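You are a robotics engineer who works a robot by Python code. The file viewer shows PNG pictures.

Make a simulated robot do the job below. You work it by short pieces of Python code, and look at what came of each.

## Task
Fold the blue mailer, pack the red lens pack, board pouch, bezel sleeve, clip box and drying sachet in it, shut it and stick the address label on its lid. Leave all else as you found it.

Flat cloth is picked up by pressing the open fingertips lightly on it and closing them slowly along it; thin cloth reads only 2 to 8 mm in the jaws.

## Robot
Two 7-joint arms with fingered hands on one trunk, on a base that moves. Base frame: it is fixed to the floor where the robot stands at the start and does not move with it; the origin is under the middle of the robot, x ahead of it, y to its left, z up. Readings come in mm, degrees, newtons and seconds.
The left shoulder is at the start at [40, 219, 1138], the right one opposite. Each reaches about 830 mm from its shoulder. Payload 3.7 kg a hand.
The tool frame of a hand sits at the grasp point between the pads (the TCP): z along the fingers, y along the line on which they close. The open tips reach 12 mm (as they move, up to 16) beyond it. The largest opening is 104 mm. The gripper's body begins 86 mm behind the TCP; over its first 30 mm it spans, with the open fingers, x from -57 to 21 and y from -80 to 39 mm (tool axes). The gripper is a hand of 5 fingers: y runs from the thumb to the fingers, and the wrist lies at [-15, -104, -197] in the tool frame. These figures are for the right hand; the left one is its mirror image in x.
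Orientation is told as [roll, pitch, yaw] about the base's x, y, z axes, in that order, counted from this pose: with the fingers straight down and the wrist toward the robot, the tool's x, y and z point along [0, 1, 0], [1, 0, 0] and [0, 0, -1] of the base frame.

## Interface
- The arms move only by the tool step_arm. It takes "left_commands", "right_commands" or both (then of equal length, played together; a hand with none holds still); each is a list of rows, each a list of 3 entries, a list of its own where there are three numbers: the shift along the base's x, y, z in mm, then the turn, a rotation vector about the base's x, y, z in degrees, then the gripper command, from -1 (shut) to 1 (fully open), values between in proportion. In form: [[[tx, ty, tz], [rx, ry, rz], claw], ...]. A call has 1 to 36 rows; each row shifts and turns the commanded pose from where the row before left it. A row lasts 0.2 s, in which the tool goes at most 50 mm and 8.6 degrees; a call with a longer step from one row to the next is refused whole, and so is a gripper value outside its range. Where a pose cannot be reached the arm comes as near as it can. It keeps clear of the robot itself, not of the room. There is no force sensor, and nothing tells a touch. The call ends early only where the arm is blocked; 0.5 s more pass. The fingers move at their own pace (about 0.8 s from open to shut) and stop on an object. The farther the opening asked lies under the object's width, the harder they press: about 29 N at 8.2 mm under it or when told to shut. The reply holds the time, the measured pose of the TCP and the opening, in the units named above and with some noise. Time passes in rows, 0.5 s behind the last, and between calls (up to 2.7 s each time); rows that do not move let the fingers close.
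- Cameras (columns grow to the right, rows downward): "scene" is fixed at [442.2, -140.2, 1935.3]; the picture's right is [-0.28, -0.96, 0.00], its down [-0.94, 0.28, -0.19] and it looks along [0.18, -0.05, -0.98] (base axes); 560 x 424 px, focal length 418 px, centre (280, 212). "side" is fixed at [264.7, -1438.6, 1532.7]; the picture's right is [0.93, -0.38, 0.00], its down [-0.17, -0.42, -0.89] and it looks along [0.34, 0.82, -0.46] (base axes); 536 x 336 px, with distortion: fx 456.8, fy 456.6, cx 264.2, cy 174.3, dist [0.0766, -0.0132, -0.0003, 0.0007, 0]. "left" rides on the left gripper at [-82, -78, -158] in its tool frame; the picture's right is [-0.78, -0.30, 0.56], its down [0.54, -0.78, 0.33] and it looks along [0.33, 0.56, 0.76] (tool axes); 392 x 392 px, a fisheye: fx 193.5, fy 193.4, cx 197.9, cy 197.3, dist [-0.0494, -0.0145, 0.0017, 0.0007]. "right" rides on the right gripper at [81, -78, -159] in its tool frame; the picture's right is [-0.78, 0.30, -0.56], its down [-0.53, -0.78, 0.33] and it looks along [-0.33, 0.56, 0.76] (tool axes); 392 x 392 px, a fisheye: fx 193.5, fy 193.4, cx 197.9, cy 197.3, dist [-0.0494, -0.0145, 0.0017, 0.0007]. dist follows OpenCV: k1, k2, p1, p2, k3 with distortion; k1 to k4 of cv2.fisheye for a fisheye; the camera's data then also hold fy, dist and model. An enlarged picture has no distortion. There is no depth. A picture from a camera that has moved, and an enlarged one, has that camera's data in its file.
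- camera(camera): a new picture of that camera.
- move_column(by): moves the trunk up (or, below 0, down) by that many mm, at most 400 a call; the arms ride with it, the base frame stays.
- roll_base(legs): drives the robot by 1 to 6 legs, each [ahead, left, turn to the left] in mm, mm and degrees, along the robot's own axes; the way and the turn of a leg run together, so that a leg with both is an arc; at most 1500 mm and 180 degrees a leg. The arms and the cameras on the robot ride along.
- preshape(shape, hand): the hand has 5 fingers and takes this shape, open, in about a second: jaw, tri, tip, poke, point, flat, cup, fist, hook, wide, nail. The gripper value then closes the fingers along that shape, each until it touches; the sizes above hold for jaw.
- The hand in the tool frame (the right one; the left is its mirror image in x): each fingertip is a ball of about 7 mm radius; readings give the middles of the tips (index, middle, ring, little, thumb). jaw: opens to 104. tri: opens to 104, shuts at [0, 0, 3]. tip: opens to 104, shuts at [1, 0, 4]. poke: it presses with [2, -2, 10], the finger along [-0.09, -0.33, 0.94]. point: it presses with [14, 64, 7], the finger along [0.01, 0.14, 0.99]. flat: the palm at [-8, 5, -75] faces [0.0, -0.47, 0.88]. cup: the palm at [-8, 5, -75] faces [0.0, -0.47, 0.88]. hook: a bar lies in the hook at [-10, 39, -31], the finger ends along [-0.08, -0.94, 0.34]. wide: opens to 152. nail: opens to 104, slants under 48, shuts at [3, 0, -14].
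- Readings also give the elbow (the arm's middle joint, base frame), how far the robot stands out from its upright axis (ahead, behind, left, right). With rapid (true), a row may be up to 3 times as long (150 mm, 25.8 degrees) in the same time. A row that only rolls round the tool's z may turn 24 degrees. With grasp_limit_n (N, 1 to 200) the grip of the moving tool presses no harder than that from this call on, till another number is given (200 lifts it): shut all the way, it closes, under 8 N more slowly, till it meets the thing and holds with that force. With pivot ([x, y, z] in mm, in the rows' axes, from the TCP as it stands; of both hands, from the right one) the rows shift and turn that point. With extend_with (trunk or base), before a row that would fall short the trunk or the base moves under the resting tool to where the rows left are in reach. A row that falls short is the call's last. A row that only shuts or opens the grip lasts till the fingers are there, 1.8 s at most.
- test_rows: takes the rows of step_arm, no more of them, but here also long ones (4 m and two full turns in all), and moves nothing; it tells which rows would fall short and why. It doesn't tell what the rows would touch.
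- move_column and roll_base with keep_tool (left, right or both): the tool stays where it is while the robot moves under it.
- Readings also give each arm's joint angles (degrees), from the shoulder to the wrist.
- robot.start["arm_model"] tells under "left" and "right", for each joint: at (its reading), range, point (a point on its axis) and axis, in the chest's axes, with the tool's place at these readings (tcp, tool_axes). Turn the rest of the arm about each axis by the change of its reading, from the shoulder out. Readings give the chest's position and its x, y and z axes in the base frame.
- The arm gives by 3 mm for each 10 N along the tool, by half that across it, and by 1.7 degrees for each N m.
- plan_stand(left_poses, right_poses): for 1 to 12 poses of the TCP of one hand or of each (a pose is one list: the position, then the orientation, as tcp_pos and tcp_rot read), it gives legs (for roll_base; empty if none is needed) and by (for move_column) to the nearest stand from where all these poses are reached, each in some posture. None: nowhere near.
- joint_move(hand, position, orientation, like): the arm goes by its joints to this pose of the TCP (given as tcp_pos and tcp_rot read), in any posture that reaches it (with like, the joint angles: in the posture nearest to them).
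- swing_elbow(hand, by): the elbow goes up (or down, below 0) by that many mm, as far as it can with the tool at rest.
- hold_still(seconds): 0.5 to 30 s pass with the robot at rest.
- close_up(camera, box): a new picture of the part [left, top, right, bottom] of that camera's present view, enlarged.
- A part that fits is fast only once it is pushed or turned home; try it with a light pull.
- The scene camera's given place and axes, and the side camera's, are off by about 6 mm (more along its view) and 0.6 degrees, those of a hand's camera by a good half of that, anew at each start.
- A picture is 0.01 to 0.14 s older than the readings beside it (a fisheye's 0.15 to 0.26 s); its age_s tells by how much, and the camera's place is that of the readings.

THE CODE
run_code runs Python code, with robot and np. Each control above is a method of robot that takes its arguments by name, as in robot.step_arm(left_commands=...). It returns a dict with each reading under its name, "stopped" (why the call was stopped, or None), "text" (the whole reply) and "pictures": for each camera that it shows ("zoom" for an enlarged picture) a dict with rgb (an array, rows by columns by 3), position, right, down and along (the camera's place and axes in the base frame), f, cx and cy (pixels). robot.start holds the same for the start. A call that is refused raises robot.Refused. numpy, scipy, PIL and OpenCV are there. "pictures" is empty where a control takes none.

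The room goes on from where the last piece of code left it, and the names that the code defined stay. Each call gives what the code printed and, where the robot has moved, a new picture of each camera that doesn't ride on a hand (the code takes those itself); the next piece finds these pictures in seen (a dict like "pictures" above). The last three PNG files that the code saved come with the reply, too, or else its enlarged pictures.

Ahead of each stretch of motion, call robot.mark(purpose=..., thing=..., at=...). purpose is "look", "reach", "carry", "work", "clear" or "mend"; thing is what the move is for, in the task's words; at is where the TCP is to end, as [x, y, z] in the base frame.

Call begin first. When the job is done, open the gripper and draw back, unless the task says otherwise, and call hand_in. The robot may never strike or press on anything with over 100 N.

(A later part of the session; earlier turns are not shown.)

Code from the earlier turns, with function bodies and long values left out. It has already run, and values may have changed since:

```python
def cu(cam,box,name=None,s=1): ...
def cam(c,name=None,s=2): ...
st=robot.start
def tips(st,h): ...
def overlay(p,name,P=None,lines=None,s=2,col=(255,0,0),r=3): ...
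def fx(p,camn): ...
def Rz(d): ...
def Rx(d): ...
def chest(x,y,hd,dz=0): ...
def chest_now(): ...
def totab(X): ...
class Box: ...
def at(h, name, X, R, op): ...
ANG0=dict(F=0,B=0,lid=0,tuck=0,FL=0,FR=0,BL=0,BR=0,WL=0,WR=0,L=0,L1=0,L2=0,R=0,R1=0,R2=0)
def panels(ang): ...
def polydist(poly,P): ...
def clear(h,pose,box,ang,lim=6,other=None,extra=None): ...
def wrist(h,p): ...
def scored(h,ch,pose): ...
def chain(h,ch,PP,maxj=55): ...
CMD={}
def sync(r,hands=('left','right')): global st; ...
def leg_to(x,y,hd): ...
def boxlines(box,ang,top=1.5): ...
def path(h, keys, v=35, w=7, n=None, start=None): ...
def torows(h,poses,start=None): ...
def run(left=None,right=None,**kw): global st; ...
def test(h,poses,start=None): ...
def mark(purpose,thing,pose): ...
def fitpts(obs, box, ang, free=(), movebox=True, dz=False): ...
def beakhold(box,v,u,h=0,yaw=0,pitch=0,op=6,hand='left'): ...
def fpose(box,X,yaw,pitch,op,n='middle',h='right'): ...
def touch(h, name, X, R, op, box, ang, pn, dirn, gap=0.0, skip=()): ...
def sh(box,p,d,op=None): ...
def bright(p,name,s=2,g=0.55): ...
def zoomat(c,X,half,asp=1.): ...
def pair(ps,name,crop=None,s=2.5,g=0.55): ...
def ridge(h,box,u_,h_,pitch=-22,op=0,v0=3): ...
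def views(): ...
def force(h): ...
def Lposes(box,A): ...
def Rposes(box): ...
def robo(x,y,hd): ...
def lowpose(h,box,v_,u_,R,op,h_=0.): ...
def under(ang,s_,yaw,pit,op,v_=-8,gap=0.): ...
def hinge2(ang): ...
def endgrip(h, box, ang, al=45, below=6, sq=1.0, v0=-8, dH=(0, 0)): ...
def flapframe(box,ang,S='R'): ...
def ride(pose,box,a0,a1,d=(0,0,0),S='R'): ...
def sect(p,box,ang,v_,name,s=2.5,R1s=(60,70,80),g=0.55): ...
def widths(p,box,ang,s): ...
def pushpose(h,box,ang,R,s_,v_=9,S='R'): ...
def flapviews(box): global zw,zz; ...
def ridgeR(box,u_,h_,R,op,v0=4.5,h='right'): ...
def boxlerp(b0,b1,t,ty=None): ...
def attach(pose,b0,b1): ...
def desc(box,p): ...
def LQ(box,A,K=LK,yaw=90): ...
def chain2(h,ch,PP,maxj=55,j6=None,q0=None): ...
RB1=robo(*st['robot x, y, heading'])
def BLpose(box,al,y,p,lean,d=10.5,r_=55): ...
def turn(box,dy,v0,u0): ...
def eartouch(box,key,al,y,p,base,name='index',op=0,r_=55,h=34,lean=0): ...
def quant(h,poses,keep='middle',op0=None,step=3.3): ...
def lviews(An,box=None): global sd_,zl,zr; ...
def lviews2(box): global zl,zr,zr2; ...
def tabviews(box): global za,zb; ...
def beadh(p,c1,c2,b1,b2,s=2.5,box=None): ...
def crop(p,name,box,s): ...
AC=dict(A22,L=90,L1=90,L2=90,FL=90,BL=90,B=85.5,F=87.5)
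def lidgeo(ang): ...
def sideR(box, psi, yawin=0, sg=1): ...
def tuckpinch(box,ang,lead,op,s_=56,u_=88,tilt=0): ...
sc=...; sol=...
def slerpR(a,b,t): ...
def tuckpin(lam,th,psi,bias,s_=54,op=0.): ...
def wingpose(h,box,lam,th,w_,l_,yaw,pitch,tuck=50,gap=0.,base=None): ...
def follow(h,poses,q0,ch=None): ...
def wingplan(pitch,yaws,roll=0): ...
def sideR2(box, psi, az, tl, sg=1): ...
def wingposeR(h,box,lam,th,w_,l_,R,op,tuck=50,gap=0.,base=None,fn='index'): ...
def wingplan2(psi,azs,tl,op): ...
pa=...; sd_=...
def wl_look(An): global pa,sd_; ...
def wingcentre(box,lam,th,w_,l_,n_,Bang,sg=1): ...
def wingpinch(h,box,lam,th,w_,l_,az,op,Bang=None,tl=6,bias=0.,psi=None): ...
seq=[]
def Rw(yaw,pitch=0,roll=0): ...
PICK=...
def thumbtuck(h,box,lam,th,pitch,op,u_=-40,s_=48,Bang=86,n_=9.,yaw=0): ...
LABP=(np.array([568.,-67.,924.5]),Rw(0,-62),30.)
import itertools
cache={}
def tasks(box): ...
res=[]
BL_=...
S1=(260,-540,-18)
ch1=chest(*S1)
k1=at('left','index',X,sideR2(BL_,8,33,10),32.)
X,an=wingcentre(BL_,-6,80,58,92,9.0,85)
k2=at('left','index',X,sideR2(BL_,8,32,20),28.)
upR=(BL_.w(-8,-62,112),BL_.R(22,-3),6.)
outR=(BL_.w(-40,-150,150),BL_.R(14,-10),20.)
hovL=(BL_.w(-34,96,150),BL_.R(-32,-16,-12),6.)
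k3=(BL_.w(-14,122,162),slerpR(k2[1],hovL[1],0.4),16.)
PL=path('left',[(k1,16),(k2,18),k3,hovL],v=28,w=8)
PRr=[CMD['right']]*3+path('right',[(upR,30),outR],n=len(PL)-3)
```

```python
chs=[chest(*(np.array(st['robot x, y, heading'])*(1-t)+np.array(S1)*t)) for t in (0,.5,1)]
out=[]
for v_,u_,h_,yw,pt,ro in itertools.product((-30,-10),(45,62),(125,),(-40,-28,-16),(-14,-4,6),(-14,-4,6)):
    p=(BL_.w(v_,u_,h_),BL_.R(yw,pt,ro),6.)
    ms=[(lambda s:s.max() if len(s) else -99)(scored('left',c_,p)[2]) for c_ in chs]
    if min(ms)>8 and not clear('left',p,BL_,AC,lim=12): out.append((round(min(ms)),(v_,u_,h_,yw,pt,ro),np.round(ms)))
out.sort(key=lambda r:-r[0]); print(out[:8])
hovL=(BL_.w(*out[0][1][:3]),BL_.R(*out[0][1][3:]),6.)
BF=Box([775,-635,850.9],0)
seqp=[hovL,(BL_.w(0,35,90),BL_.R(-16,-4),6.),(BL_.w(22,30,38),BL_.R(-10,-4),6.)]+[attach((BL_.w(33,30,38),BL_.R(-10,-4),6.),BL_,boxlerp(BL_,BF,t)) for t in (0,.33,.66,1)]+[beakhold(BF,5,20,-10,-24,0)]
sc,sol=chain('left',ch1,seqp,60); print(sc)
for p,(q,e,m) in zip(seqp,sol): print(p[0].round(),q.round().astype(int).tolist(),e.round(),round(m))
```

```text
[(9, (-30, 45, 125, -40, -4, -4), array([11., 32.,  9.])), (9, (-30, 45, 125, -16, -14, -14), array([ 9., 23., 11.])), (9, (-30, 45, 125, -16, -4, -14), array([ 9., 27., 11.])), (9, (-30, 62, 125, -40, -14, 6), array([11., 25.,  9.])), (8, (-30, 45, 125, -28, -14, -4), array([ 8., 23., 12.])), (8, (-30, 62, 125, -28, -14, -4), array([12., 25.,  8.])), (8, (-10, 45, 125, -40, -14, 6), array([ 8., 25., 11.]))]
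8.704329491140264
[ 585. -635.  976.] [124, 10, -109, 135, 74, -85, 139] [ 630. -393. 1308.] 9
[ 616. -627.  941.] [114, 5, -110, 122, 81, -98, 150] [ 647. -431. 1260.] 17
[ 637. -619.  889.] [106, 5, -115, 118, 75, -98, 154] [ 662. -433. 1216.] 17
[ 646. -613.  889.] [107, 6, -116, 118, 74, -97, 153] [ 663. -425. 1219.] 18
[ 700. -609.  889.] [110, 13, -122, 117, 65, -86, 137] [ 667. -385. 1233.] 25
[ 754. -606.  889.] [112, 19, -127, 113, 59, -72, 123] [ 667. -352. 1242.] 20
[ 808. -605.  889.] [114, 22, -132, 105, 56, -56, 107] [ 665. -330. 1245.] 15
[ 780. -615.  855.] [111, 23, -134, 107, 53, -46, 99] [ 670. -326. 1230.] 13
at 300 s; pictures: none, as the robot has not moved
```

```python
hovL=(BL_.w(-30,52,127),BL_.R(-30,-13,-3),6.)
k3=(BL_.w(-26,108,158),slerpR(k2[1],hovL[1],0.4),14.)
PL=path('left',[(k1,16),(k2,18),k3,hovL],v=28,w=8)
PRr=[CMD['right']]*3+path('right',[(upR,30),outR],n=len(PL)-3)
bad=[(clear('left',p,BL_,AC,lim=6,other=q)) for p,q in zip(PL[4:],PRr[4:])]; print([b for b in bad if b])
t_=robot.test_rows(left_commands=torows('left',PL),right_commands=torows('right',PRr))['text']; print(t_[:200])
if t_.startswith('every') and not any(bad):
    mark('clear','blue mailer (left lid wing)',hovL)
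    ok=run(left=PL,right=PRr)
    wl_look(AC)
    pz=fx(cu('scene',[385,120,465,200]),'scene'); overlay(pz,'c.png',lines=boxlines(BL_,AC,0),s=2)
```

```text
[]
every row is in reach
left fingertips at the last pose, as now bent (base frame): [[604.0, -635.0, 982.0], [602.0, -617.0, 981.0], [601.0, -601.0, 983.0], [600.0, -585.0, 995.0], [558.0, -631.0, 971.0
clock 303.8 rows 16
left tcp [581.7, -629.1, 979.6] off [0.3 0.  1.7] rot off 0.6 open 4.9 q [88, -13, -86, 74, 38, -82, 82]
right tcp [686.8, -805.2, 1000.3] off [ 1.8 -2.4 -0.6] rot off 0.3 open 17.6 q [94, 62, -88, 66, 118, -57, -40]
left joints allow a turn about the tool's z of: [110.0, -20.0]
right joints allow a turn about the tool's z of: [170.0, -40.0]
[ 3. -2.  6.] [[-22.9  40.9 127.7]
 [-15.4  55.7 126.3]
 [ -5.6  69.8 130.2]
 [  1.7  83.6 142. ]
 [-38.   57.  123.8]]
at 304 s; pictures: scene, side, a.png, b.png, c.png
```

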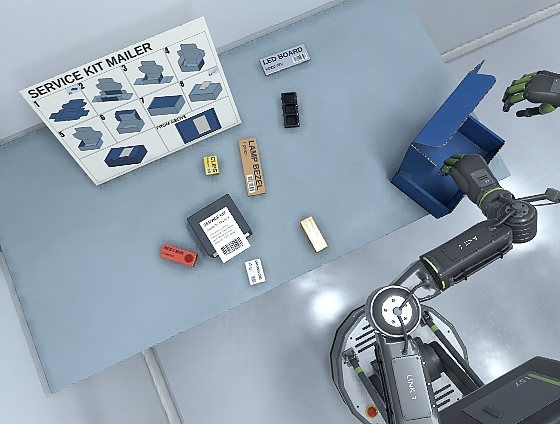

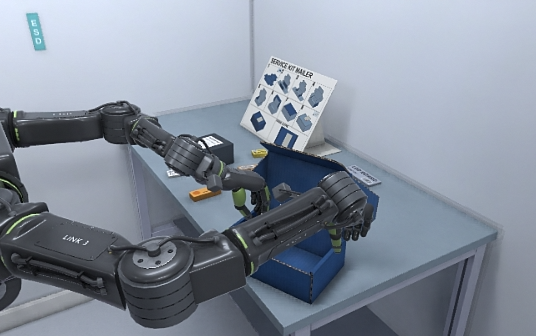

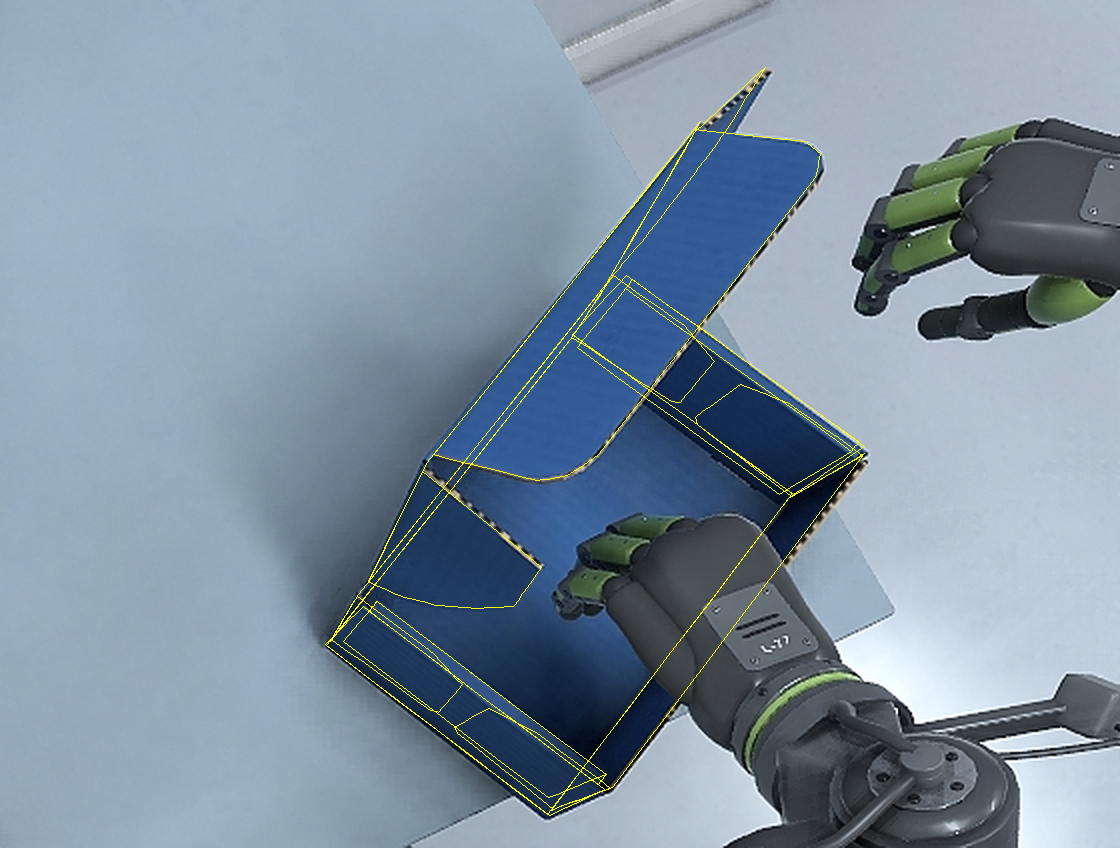

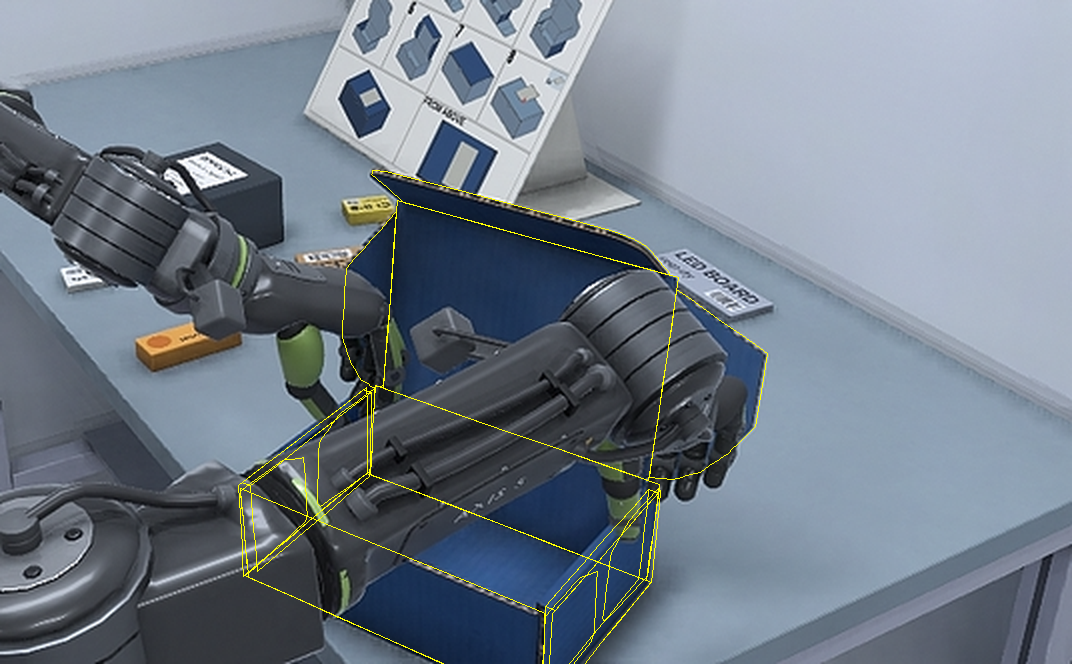

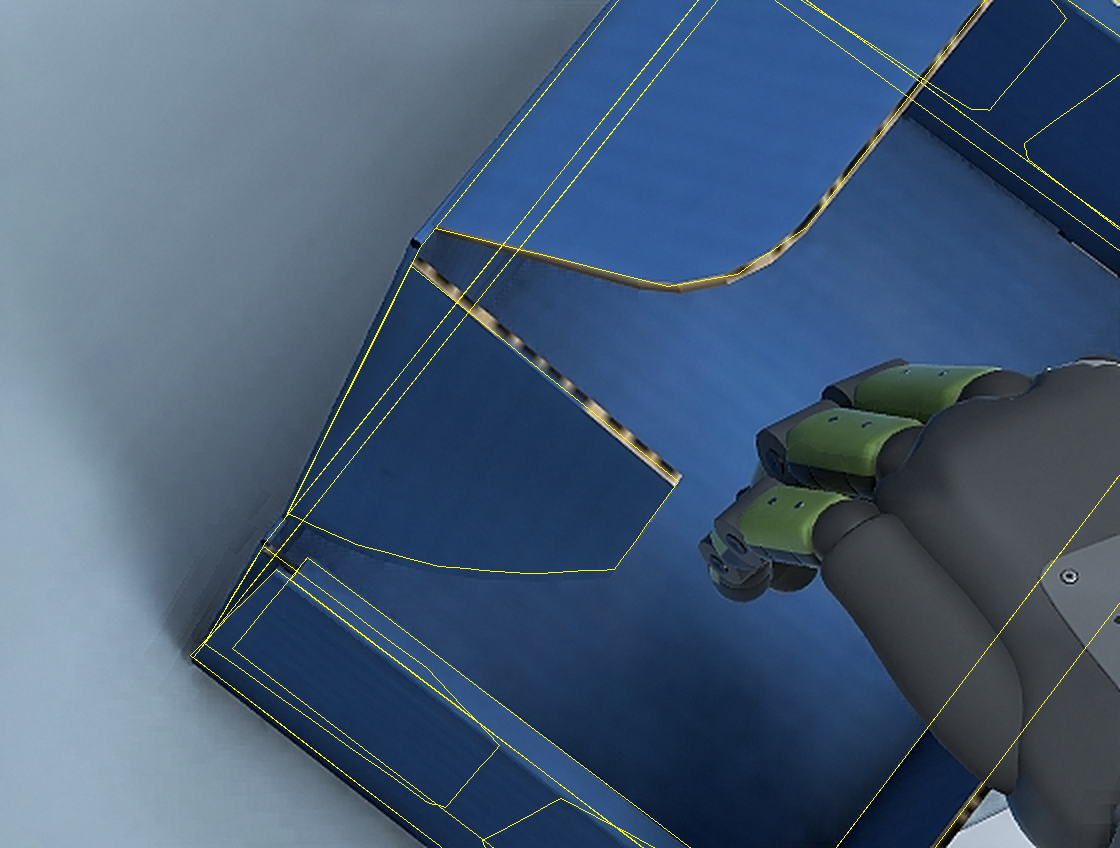

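```python
mark('reach','blue mailer (stand for the right wing and the packing)',hovL)
leg=leg_to(*S1); print(leg)
r=robot.roll_base(legs=[leg],keep_tool='left'); print(r['stopped']); print(r['text']); sync(r)
```

```text
[240.86131587352043, -4.225999752324302, -28.1]
None
clock: 309.6
left_tcp_pos: [579.0, -629.4, 980.0]
left_tcp_rot: [-2.8, -12.9, 3.6]
left_opening: 4.9
left_shape: jaw
left_fingertips: [[-5.8, 10.1, 4.5], [10.8, 9.6, 4.1], [27.7, 11.8, -0.2], [42.7, 13.7, -12.6], [0.4, -10.6, 2.6]]
left_joint angles: [107.0, 2.3, -97.9, 134.5, 70.8, -115.9, 149.8]
left_elbow: [658.8, -442.9, 1231.0]
right_tcp_pos: [712.3, -1101.4, 999.8]
right_tcp_rot: [0.3, -9.8, 19.9]
right_opening: 17.6
right_shape: jaw
right_fingertips: [[5.9, 16.7, 4.0], [-11.3, 17.3, 4.0], [-27.9, 18.0, 0.6], [-43.1, 20.1, -12.0], [0.0, -18.8, 2.0]]
right_joint angles: [93.5, 62.1, -87.9, 66.3, 117.9, -57.3, -40.8]
right_elbow: [308.2, -1071.0, 1150.0]
trunk travel left (down, up): [-378.0, 93.0]
robot x, y, heading: [263.6, -539.5, -17.7]
stands out: [658.0, 357.0, 282.0, 556.0]
chest position: [265.7, -542.6, 1141.0]
chest axes: [[0.9514, -0.3078, -0.0021], [0.3078, 0.9514, 0.0021], [0.0014, -0.0027, 1.0]]
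at 310 s; pictures: scene, side
```

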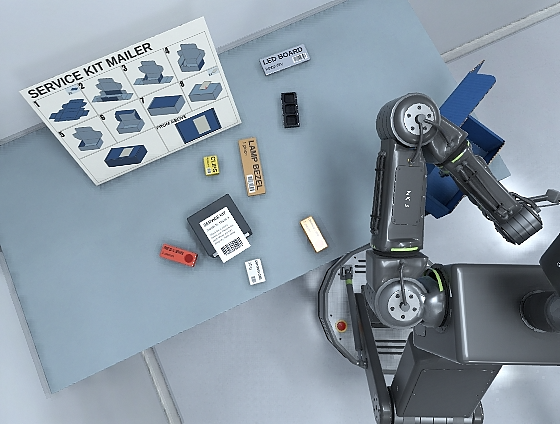

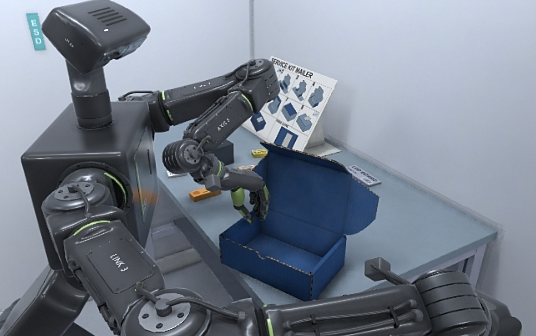

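```python
RB2=robo(*st['robot x, y, heading'])
def armclear(h,pose,q,box,ang,ch=None):
    ch=ch or chest_now(); Q,EL,m=scored(h,ch,pose)
    if len(Q)==0: return None
    i=(np.abs(Q-q)**2).sum(1).argmin(); e=EL[i]; w=wrist(h,pose); pts=np.array([e+(w-e)*t for t in np.linspace(0,1,12)])
    Pl=box.l(pts); d=min((polydist(poly,Pl).min()-52,k) for k,poly in panels(ang).items())
    return Q[i],round(m[i]),round(d[0]),d[1],e.round()
def armcheck(h,poses,boxes,angs,q=None):
    q=np.array(st[h+'_joint angles'] if q is None else q)
    for p,b,a in zip(poses,boxes,angs):
        o=armclear(h,p,q,b,a)
        if o is None: print('no IK'); continue
        q=o[0]; print(b.l(p[0]).round(),q.round().astype(int).tolist(),'margin',o[1],'arm',o[2],o[3],o[4],clear(h,p,b,a,lim=8))
    return q
BF=Box([772,-636,850.9],2)
def Fpush(box,yaw,pitch,gap=0.,u_=78,h_=60): return at('left','thumb',box.w(-77-2.6-1.5-7.5-gap,u_,h_),box.R(yaw,pitch),26.)
a1=Fpush(BL_,-28,6,12,h_=104); a2=Fpush(BL_,-28,10,9); a3=Fpush(BL_,-28,10)
Bm_=boxlerp(BL_,BF,.5); a4=Fpush(Bm_,-24,4); a5=Fpush(BF,-22,-4)
hl1=(BF.w(-62,55,110),BF.R(-22,-3),12.); hl2=(BF.w(-8,24,80),BF.R(-24,0),6.); HL=beakhold(BF,3,20,-11,-24,0)
armcheck('left',[a1,a2,a3,a4,a5,hl1,hl2,HL,HL],[BL_,BL_,BL_,Bm_,BF,BF,BF,BF,BF],[AC]*8+[dict(AC,B=92,lid=12)])
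PL=path('left',[a1,(a2,22),(a3,10),(a4,22)],v=25,w=7); test('left',PL+path('left',[a5,hl1,hl2,HL],start=a4))
```

```text
[-82.  68. 105.] [99, 3, -91, 128, 80, -111, 146] margin 4 arm 22 tuck [ 666. -447. 1189.] []
[-79.  68.  59.] [93, 5, -96, 128, 73, -106, 145] margin 9 arm -3 tuck [ 674. -434. 1154.] ['F:index 5']
[-70.  68.  59.] [93, 7, -96, 128, 73, -105, 144] margin 10 arm 0 tuck [ 676. -425. 1157.] ['F:thumb -4']
[-70.  70.  61.] [98, 23, -103, 133, 61, -96, 123] margin 11 arm 91 tuck [ 685. -336. 1179.] ['F:thumb -2', 'L1:little 7', 'L2:little 7']
[-70.  70.  64.] [104, 39, -114, 132, 46, -76, 101] margin 12 arm 147 F [ 666. -244. 1196.] ['F:thumb -1', 'L1:little 5', 'L2:little 5']
[-62.  55. 110.] [111, 38, -110, 129, 57, -75, 96] margin 15 arm 161 tuck [ 661. -252. 1228.] []
[-8. 24. 80.] [104, 34, -110, 113, 58, -67, 85] margin 31 arm 92 tuck [ 673. -276. 1203.] []
[ 3. 20.  3.] [93, 32, -111, 108, 47, -64, 88] margin 36 arm 62 WL [ 682. -287. 1150.] ['base:middle -8', 'table:middleN -8', 'frame:middleN -8']
[ 3. 20.  3.] [93, 32, -111, 108, 47, -64, 88] margin 36 arm 17 tuck [ 682. -287. 1150.] ['base:middle -8', 'table:middleN -8', 'frame:middleN -8']
every row is in reach
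left fingertips at the last pose, as now bent (base frame): [[782.0, -625.0, 850.0], [788.0, -609.0, 850.0], [795.0, -595.0, 854.0], [803.0, -581.0, 866.0], [764.0, -611.0, 851.0]]
at 310 s; pictures: scene, side
```

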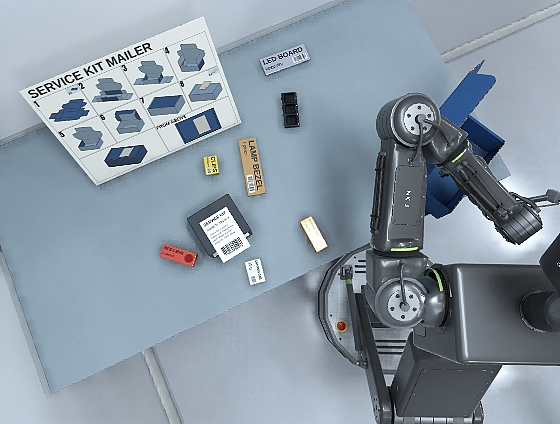

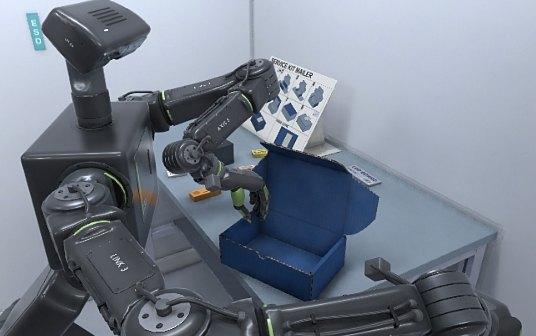

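```python
mark('reach','blue mailer (to slide it onto the table)',a3)
r=robot.swing_elbow(hand='left',by=45); print(r['stopped'],r['left_elbow'],r['left_joint angles']); st=r
a1=Fpush(BL_,-28,6,12,h_=104); a2=Fpush(BL_,-28,10,8,h_=64); a3=Fpush(BL_,-28,10,h_=64)
armcheck('left',[a1,a2,a3],[BL_]*3,[AC]*3)
PL=path('left',[a1,(a2,20)],v=25,w=7)
t_=robot.test_rows(left_commands=torows('left',PL))['text']; print(t_[:200])
```

```text
None [638.4, -447.3, 1277.9] [115.9, 0.6, -102.9, 134.5, 75.0, -106.7, 152.9]
[-82.  68. 105.] [111, 2, -99, 128, 86, -97, 148] margin 16 arm 62 tuck [ 647. -447. 1256.] []
[-78.  68.  63.] [106, 3, -104, 128, 80, -92, 147] margin 16 arm 28 tuck [ 659. -440. 1225.] ['F:thumb 5']
[-70.  68.  63.] [107, 5, -105, 128, 80, -92, 146] margin 16 arm 28 tuck [ 661. -432. 1228.] ['F:thumb -3']
every row is in reach
left fingertips at the last pose, as now bent (base frame): [[542.0, -647.0, 908.0], [541.0, -630.0, 908.0], [541.0, -614.0, 912.0], [543.0, -598.0, 923.0], [521.0, -643.0, 913.0
at 310 s; pictures: scene, side
```

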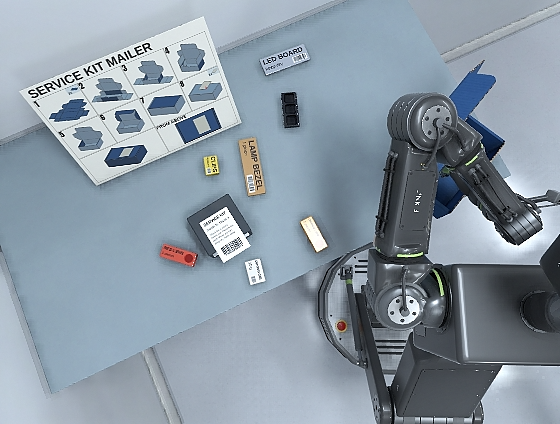

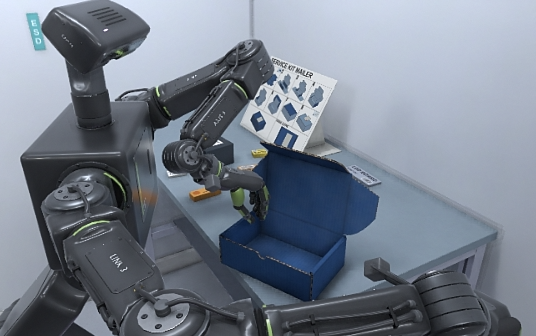

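```python
a4=Fpush(Bm_,-24,4,-2,h_=64)
PL=path('left',[a1,(a2,20),(a3,10),(a4,20)],v=25,w=7)
mark('carry','blue mailer (slide it square onto the table)',Fpush(BF,-22,-4))
ok=run(left=PL)
def boxlook(box,An,sb=[200,110,400,320],cb=[330,10,520,230]):
    global pa,sd_
    pa=fx(cu('scene',cb),'scene'); overlay(pa,'a.png',lines=boxlines(box,An,0),s=2)
    sd_=fx(cu('side',sb),'side'); overlay(sd_,'b.png',lines=boxlines(box,An,0),s=2)
boxlook(Bm_,AC)
```

```text
clock 313.0 rows 11
left tcp [618.7, -601.3, 915.7] off [ 0.7 -0.9 -0.5] rot off 0.3 open 24.5 q [110, 20, -113, 133, 66, -85, 128]
right tcp [712.7, -1100.6, 1000.4] off [0.4 0.8 0.6] rot off 0.2 open 17.6 q [93, 62, -88, 66, 118, -57, -41]
left joints allow a turn about the tool's z of: [70.0, -100.0]
at 313 s; pictures: scene, side, a.png, b.png
```

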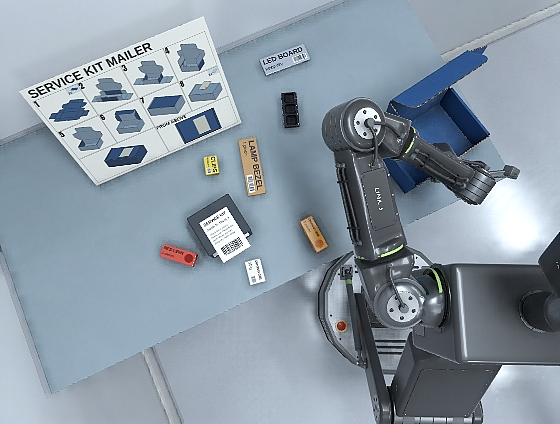

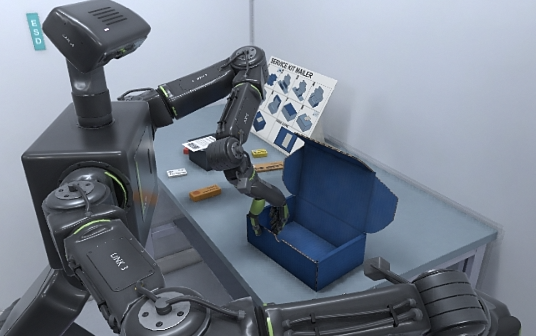

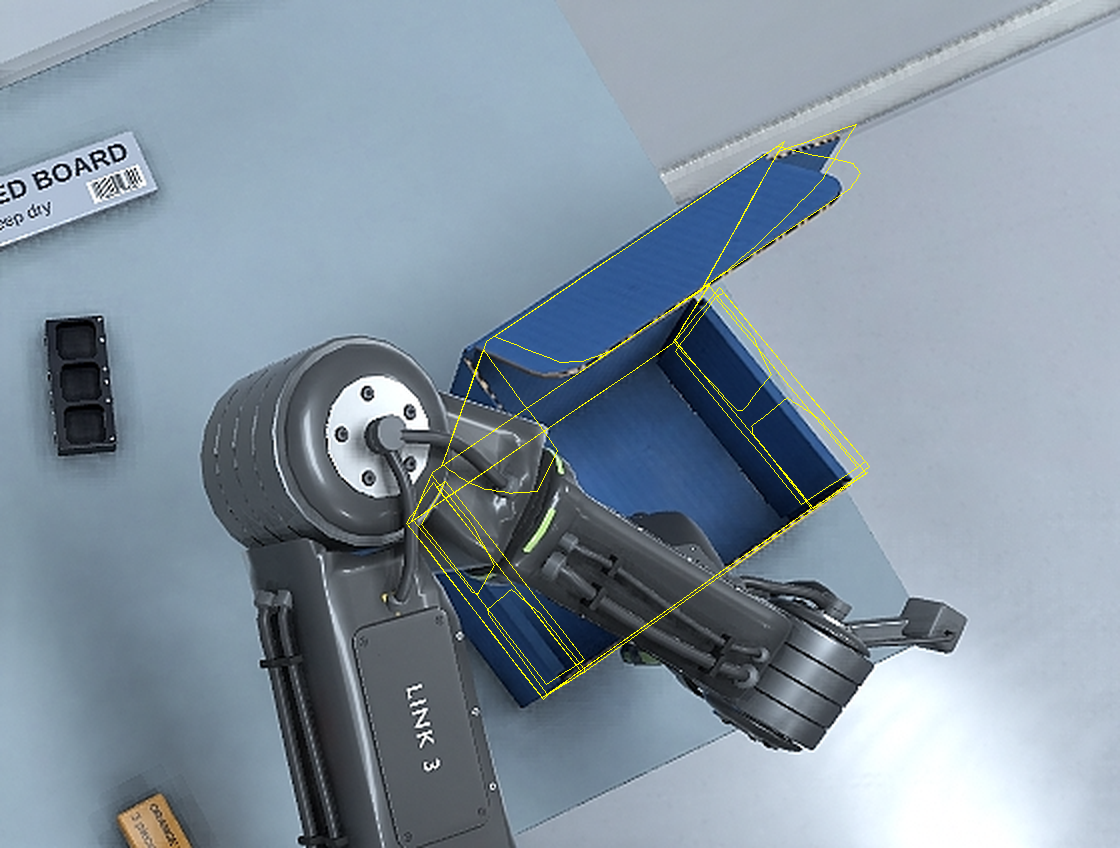

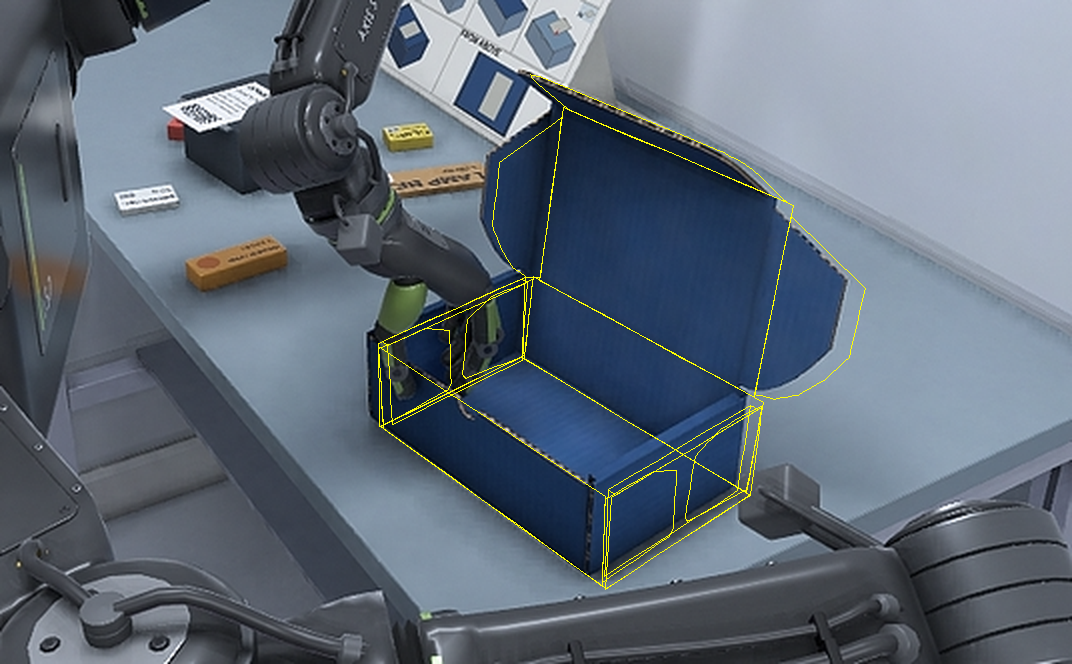

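```python
import inspect
Bn_=Box([700,-635,850.9],17)
boxlook(Bn_,AC)
p_=cam('scene'); bright(p_,'c.png',2)
print(AC, ANG0)
```

```text
{'F': 87.5, 'B': 85, 'WR': 4.0, 'R': 90, 'R1': 90, 'R2': 90, 'FR': 90, 'BR': 90, 'BL': 90, 'FL': 90, 'L': 90, 'L1': 90, 'L2': 90, 'WL': 94, 'tuck': 55, 'lid': -2} {'F': 0, 'B': 0, 'lid': 0, 'tuck': 0, 'FL': 0, 'FR': 0, 'BL': 0, 'BR': 0, 'WL': 0, 'WR': 0, 'L': 0, 'L1': 0, 'L2': 0, 'R': 0, 'R1': 0, 'R2': 0}
at 313 s; pictures: a.png, b.png, c.png
```

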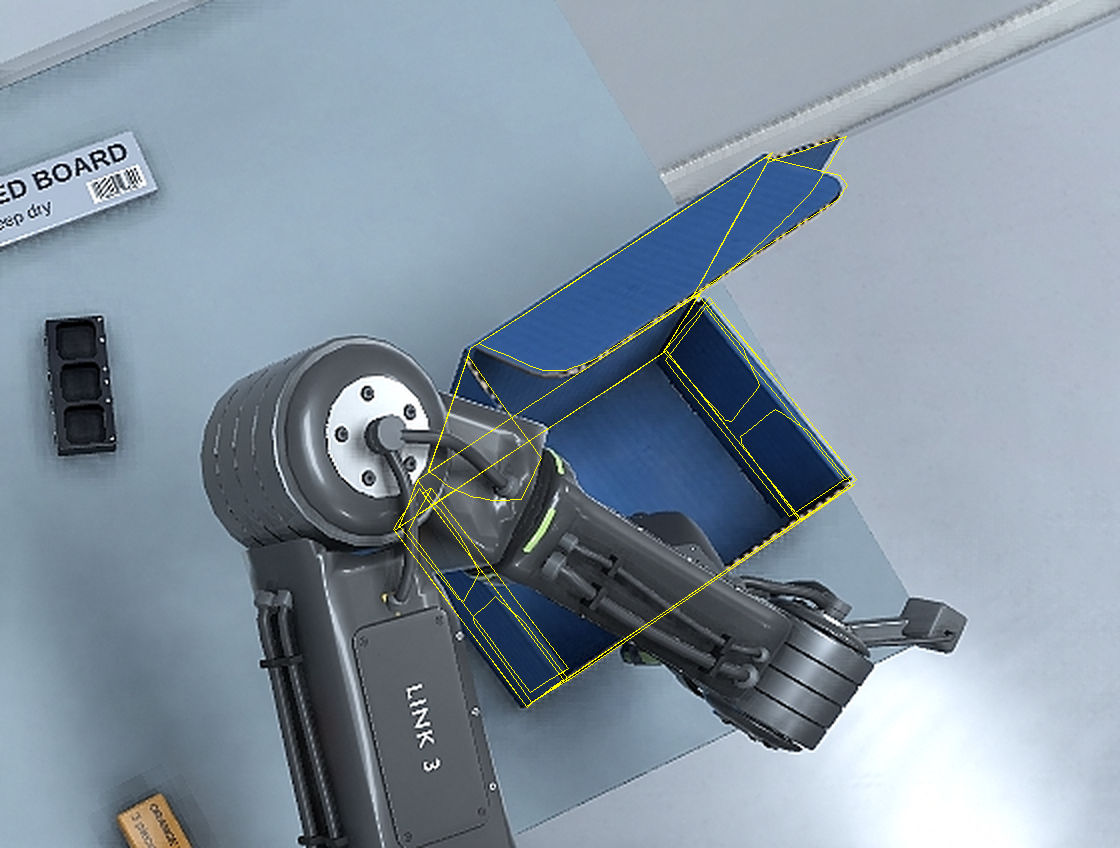

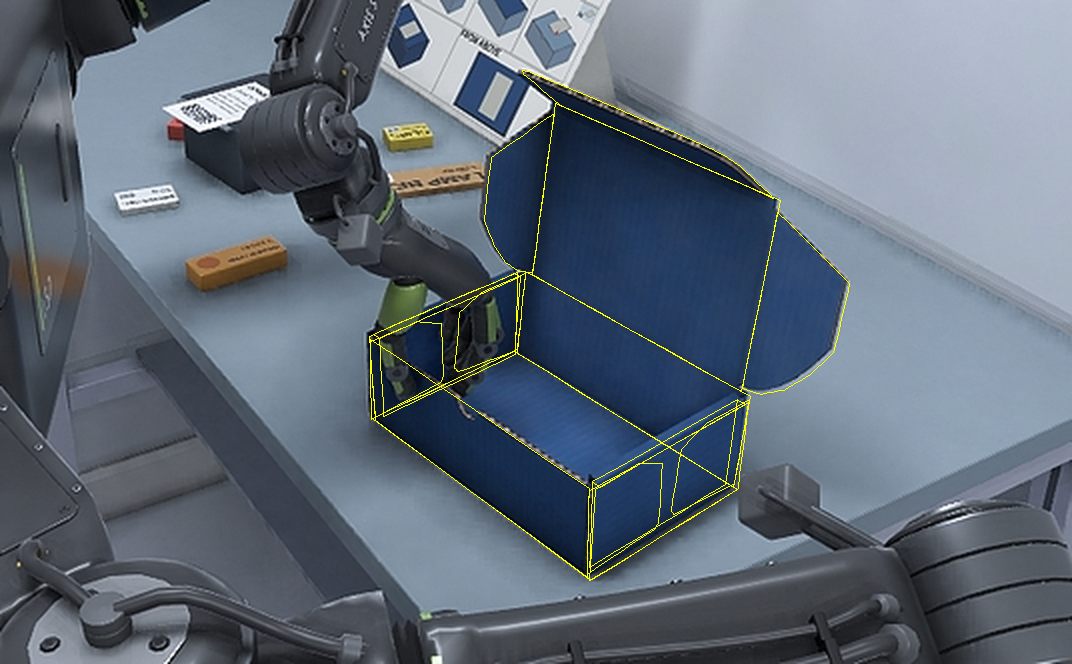

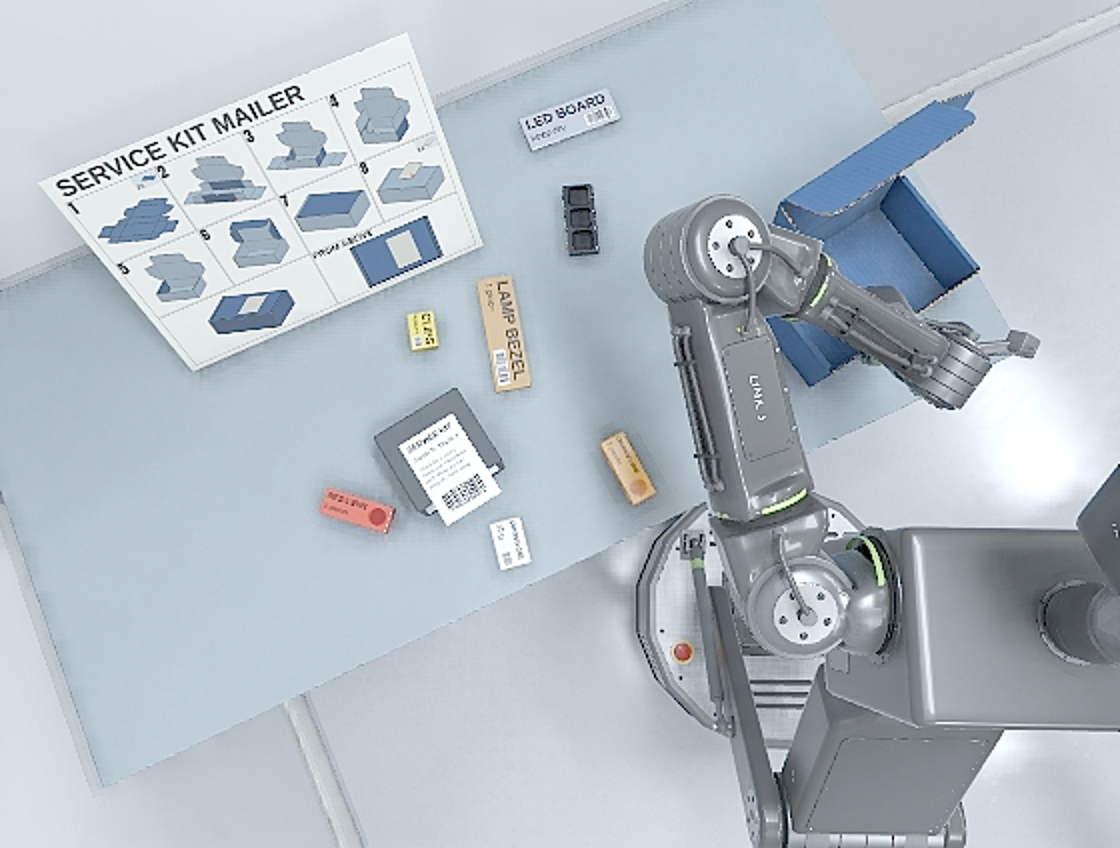

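```python
print(Bn_.l(tips(st,'left')).round(1))
print(desc(Bn_,CMD['left']))
print(clear('left',CMD['left'],Bn_,AC,lim=15))
print(st['text'])
print('BF',BF.O,BF.yaw)
for nm in ['hl1','hl2','HL']:
    print(nm,desc(BF,globals()[nm]))
pf=Fpush(BF,-22,-4,h_=64); print(desc(BF,pf), pf[0])
print(totab(Bn_.w([[-77,-122,0],[77,-122,0],[-77,122,0]])), totab(BF.w([[-77,-122,0],[77,-122,0],[-77,122,0]])))
pl=cam('left'); bright(pl,'a.png',2.5)
```

```text
[[-52.1  42.4  59.3]
 [-45.8  57.9  59.4]
 [-38.3  73.2  63.5]
 [-29.1  86.9  76. ]
 [-87.6  64.7  63.7]]
([-68.3, 57.1, 65.3], [-0.0, 4.0, -23.0], 26)
['F:thumb -3']
clock: 313.0
left_tcp_pos: [618.7, -601.3, 915.7]
left_tcp_rot: [0.2, 4.0, -6.4]
left_opening: 24.5
left_shape: jaw
left_fingertips: [[-6.2, 20.2, 4.1], [10.5, 19.9, 4.1], [27.6, 20.4, 0.0], [43.8, 22.5, -12.6], [0.2, -21.4, 2.6]]
left_joint angles: [110.3, 19.5, -112.7, 133.1, 65.8, -84.8, 127.8]
left_elbow: [673.3, -348.2, 1237.4]
right_tcp_pos: [712.7, -1100.6, 1000.4]
right_tcp_rot: [0.2, -9.8, 19.8]
right_opening: 17.6
right_shape: jaw
right_fingertips: [[5.9, 16.7, 4.0], [-11.3, 17.3, 4.0], [-27.9, 18.0, 0.6], [-43.1, 20.1, -12.0], [0.0, -18.8, 2.0]]
right_joint angles: [93.4, 62.2, -87.9, 66.3, 118.1, -57.3, -40.9]
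right_elbow: [308.2, -1071.0, 1150.0]
left joints allow a turn about the tool's z of: [70.0, -100.0]
trunk travel left (down, up): [-378.0, 93.0]
robot x, y, heading: [263.6, -539.4, -17.7]
stands out: [658.0, 357.0, 379.0, 555.0]
chest position: [265.6, -541.4, 1140.9]
chest axes: [[0.9514, -0.3079, -0.0021], [0.3079, 0.9514, 0.0012], [0.0017, -0.0018, 1.0]]
BF [ 772.  -636.   850.9] 2
hl1 ([-62.0, 55.0, 110.0], [0.0, -3.0, -22.0], 12)
hl2 ([-8.0, 24.0, 80.0], [0.0, 0.0, -24.0], 6)
HL ([3.0, 20.0, 3.0], [0.0, 0.0, -24.0], 6)
([-69.7, 70.3, 68.2], [-0.0, -4.0, -22.0], 26) [ 699.9 -568.1  919.1]
[[141.8  69.5   3.3]
 [236.1  91.8   2.5]
 [ 35.3 289.1   2.9]] [[184.9  79.2   3.3]
 [274.2  64.    2.5]
 [135.4 313.1   2.9]]
at 313 s; pictures: a.png
```

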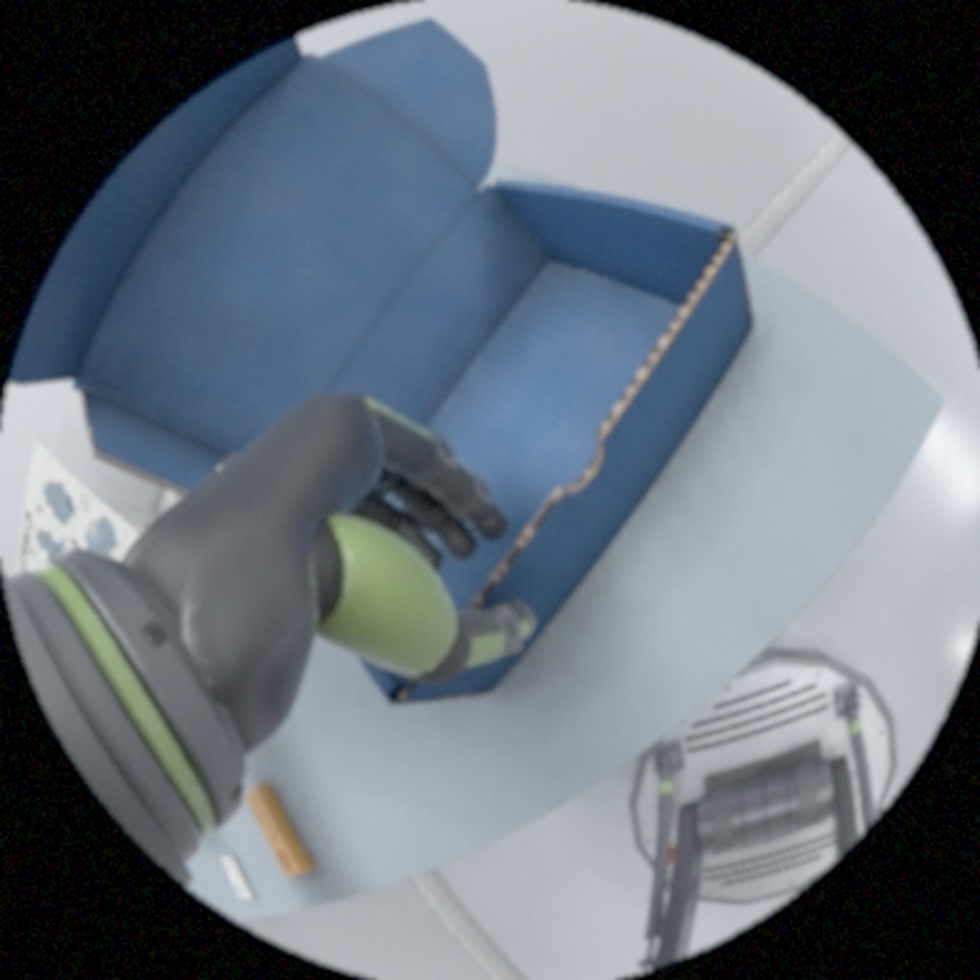

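```python
def simpush(box,pc,end,cof=(35,0),c=85.,n=60):
    b=Box(box.O.copy(),box.yaw); P0=b.w(pc[0],pc[1],0)[:2]; d=(np.array(end)[:2]-P0)/n
    for i in range(n):
        dl=(Rz(-b.yaw)@np.r_[d,0])[:2]; px,py=pc[0]-cof[0],pc[1]-cof[1]; D=c*c+px*px+py*py
        vx=((c*c+px*px)*dl[0]+px*py*dl[1])/D; vy=(px*py*dl[0]+(c*c+py*py)*dl[1])/D; om=(px*vy-py*vx)/c/c
        C=b.w(cof[0],cof[1],0)+Rz(b.yaw)@np.array([vx,vy,0]); y=b.yaw+np.degrees(om)
        b=Box(C-Rz(y)@np.array([cof[0],cof[1],0]),y)
    return b
T0=tips(st,'left')[4]; print(T0)
for e in [(682,-572),(690,-575),(680,-580),(675,-575),(680,-590)]:
    for cof in [(35,0),(20,0)]:
        b=simpush(Bn_,(-87.6,64.7),e,cof); print(e,cof,b.O.round(),round(b.yaw,1))
print(BF.w(-87.6,64.7,64))
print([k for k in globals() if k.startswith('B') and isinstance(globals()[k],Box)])
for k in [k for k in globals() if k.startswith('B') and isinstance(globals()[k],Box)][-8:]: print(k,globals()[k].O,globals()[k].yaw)
```

```text
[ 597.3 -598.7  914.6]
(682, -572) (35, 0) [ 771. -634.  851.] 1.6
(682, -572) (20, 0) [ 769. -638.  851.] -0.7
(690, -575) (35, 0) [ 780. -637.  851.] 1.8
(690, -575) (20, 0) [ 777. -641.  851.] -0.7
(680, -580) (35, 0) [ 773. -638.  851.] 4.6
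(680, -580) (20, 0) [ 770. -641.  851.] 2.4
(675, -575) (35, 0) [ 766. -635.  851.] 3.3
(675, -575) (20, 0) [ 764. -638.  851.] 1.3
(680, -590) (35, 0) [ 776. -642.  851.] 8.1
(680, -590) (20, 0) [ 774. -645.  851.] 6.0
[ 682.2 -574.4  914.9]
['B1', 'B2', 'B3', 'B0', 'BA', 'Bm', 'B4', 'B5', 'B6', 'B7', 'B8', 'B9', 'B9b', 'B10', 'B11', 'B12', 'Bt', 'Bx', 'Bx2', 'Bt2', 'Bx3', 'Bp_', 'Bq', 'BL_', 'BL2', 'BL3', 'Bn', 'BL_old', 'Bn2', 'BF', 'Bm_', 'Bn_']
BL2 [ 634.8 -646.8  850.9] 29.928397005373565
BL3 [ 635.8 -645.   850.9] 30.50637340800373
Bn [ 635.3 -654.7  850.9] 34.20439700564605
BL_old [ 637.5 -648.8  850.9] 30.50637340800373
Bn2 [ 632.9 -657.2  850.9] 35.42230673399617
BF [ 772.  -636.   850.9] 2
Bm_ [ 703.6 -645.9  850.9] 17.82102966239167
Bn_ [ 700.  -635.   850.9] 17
at 313 s; pictures: none, as the robot has not moved
```

```python
pf=at('left','thumb',BF.w(-87.6,64.7,64),BF.R(-22,-2),26.)
P=path('left',[pf],v=16,w=4)
print(len(P))
bs=[boxlerp(Bn_,BF,(i+1)/len(P)) for i in range(len(P))]
armcheck('left',P,bs,[AC]*len(P))
test('left',P)
```

```text
6
[-68.  57.  66.] [113, 21, -116, 132, 64, -80, 125] margin 12 arm 110 tuck [ 667. -339. 1251.] ['F:thumb -3']
[-68.  57.  66.] [114, 23, -118, 132, 62, -77, 121] margin 12 arm 122 tuck [ 666. -326. 1253.] ['F:thumb -3']
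[-68.  57.  66.] [115, 25, -120, 131, 59, -74, 118] margin 13 arm 134 tuck [ 664. -314. 1255.] ['F:thumb -3']
[-68.  57.  67.] [116, 27, -122, 131, 57, -71, 115] margin 13 arm 141 WL [ 662. -303. 1257.] ['F:thumb -3']
[-68.  57.  67.] [117, 29, -124, 130, 55, -68, 112] margin 14 arm 146 WL [ 660. -292. 1259.] ['F:thumb -2']
[-69.  57.  67.] [118, 31, -126, 129, 53, -65, 108] margin 15 arm 150 F [ 657. -282. 1260.] ['F:thumb -2']
every row is in reach
left fingertips at the last pose, as now bent (base frame): [[718.0, -593.0, 916.0], [724.0, -578.0, 915.0], [731.0, -563.0, 919.0], [738.0, -548.0, 931.0], [682.0, -574.0, 915.0]]
at 313 s; pictures: scene, side
```

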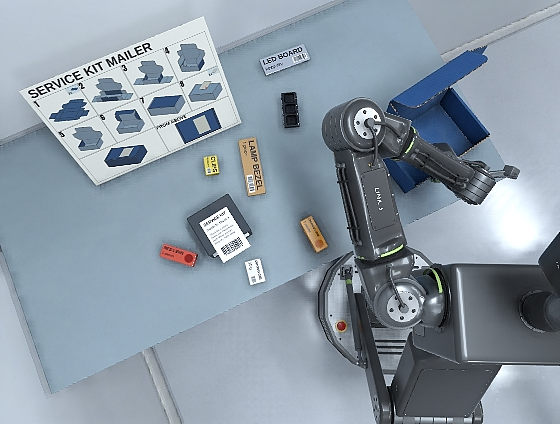

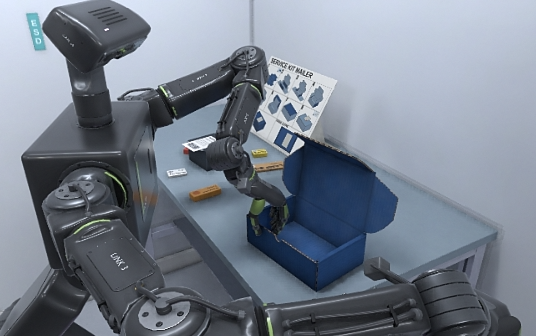

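```python
mark('work','blue mailer',pf)
run(left=P)
boxlook(BF,AC,sb=[220,100,420,300],cb=[330,0,520,210])
print(BF.l(tips(st,'left')).round(1))
```

```text
clock 314.7 rows 6
left tcp [701.2, -580.1, 920.1] off [-0.3  1.3  1.7] rot off 0.2 open 24.8 q [112, 34, -120, 130, 51, -70, 105]
right tcp [712.6, -1100.7, 1000.2] off [0.3 0.7 0.4] rot off 0.2 open 17.6 q [93, 62, -88, 66, 118, -57, -41]
left joints allow a turn about the tool's z of: [50.0, -90.0]
[[-52.3  44.9  65.8]
 [-46.3  60.5  65.8]
 [-39.5  76.2  69.9]
 [-31.8  90.6  82.6]
 [-88.4  66.6  65.9]]
at 315 s; pictures: scene, side, a.png, b.png
```

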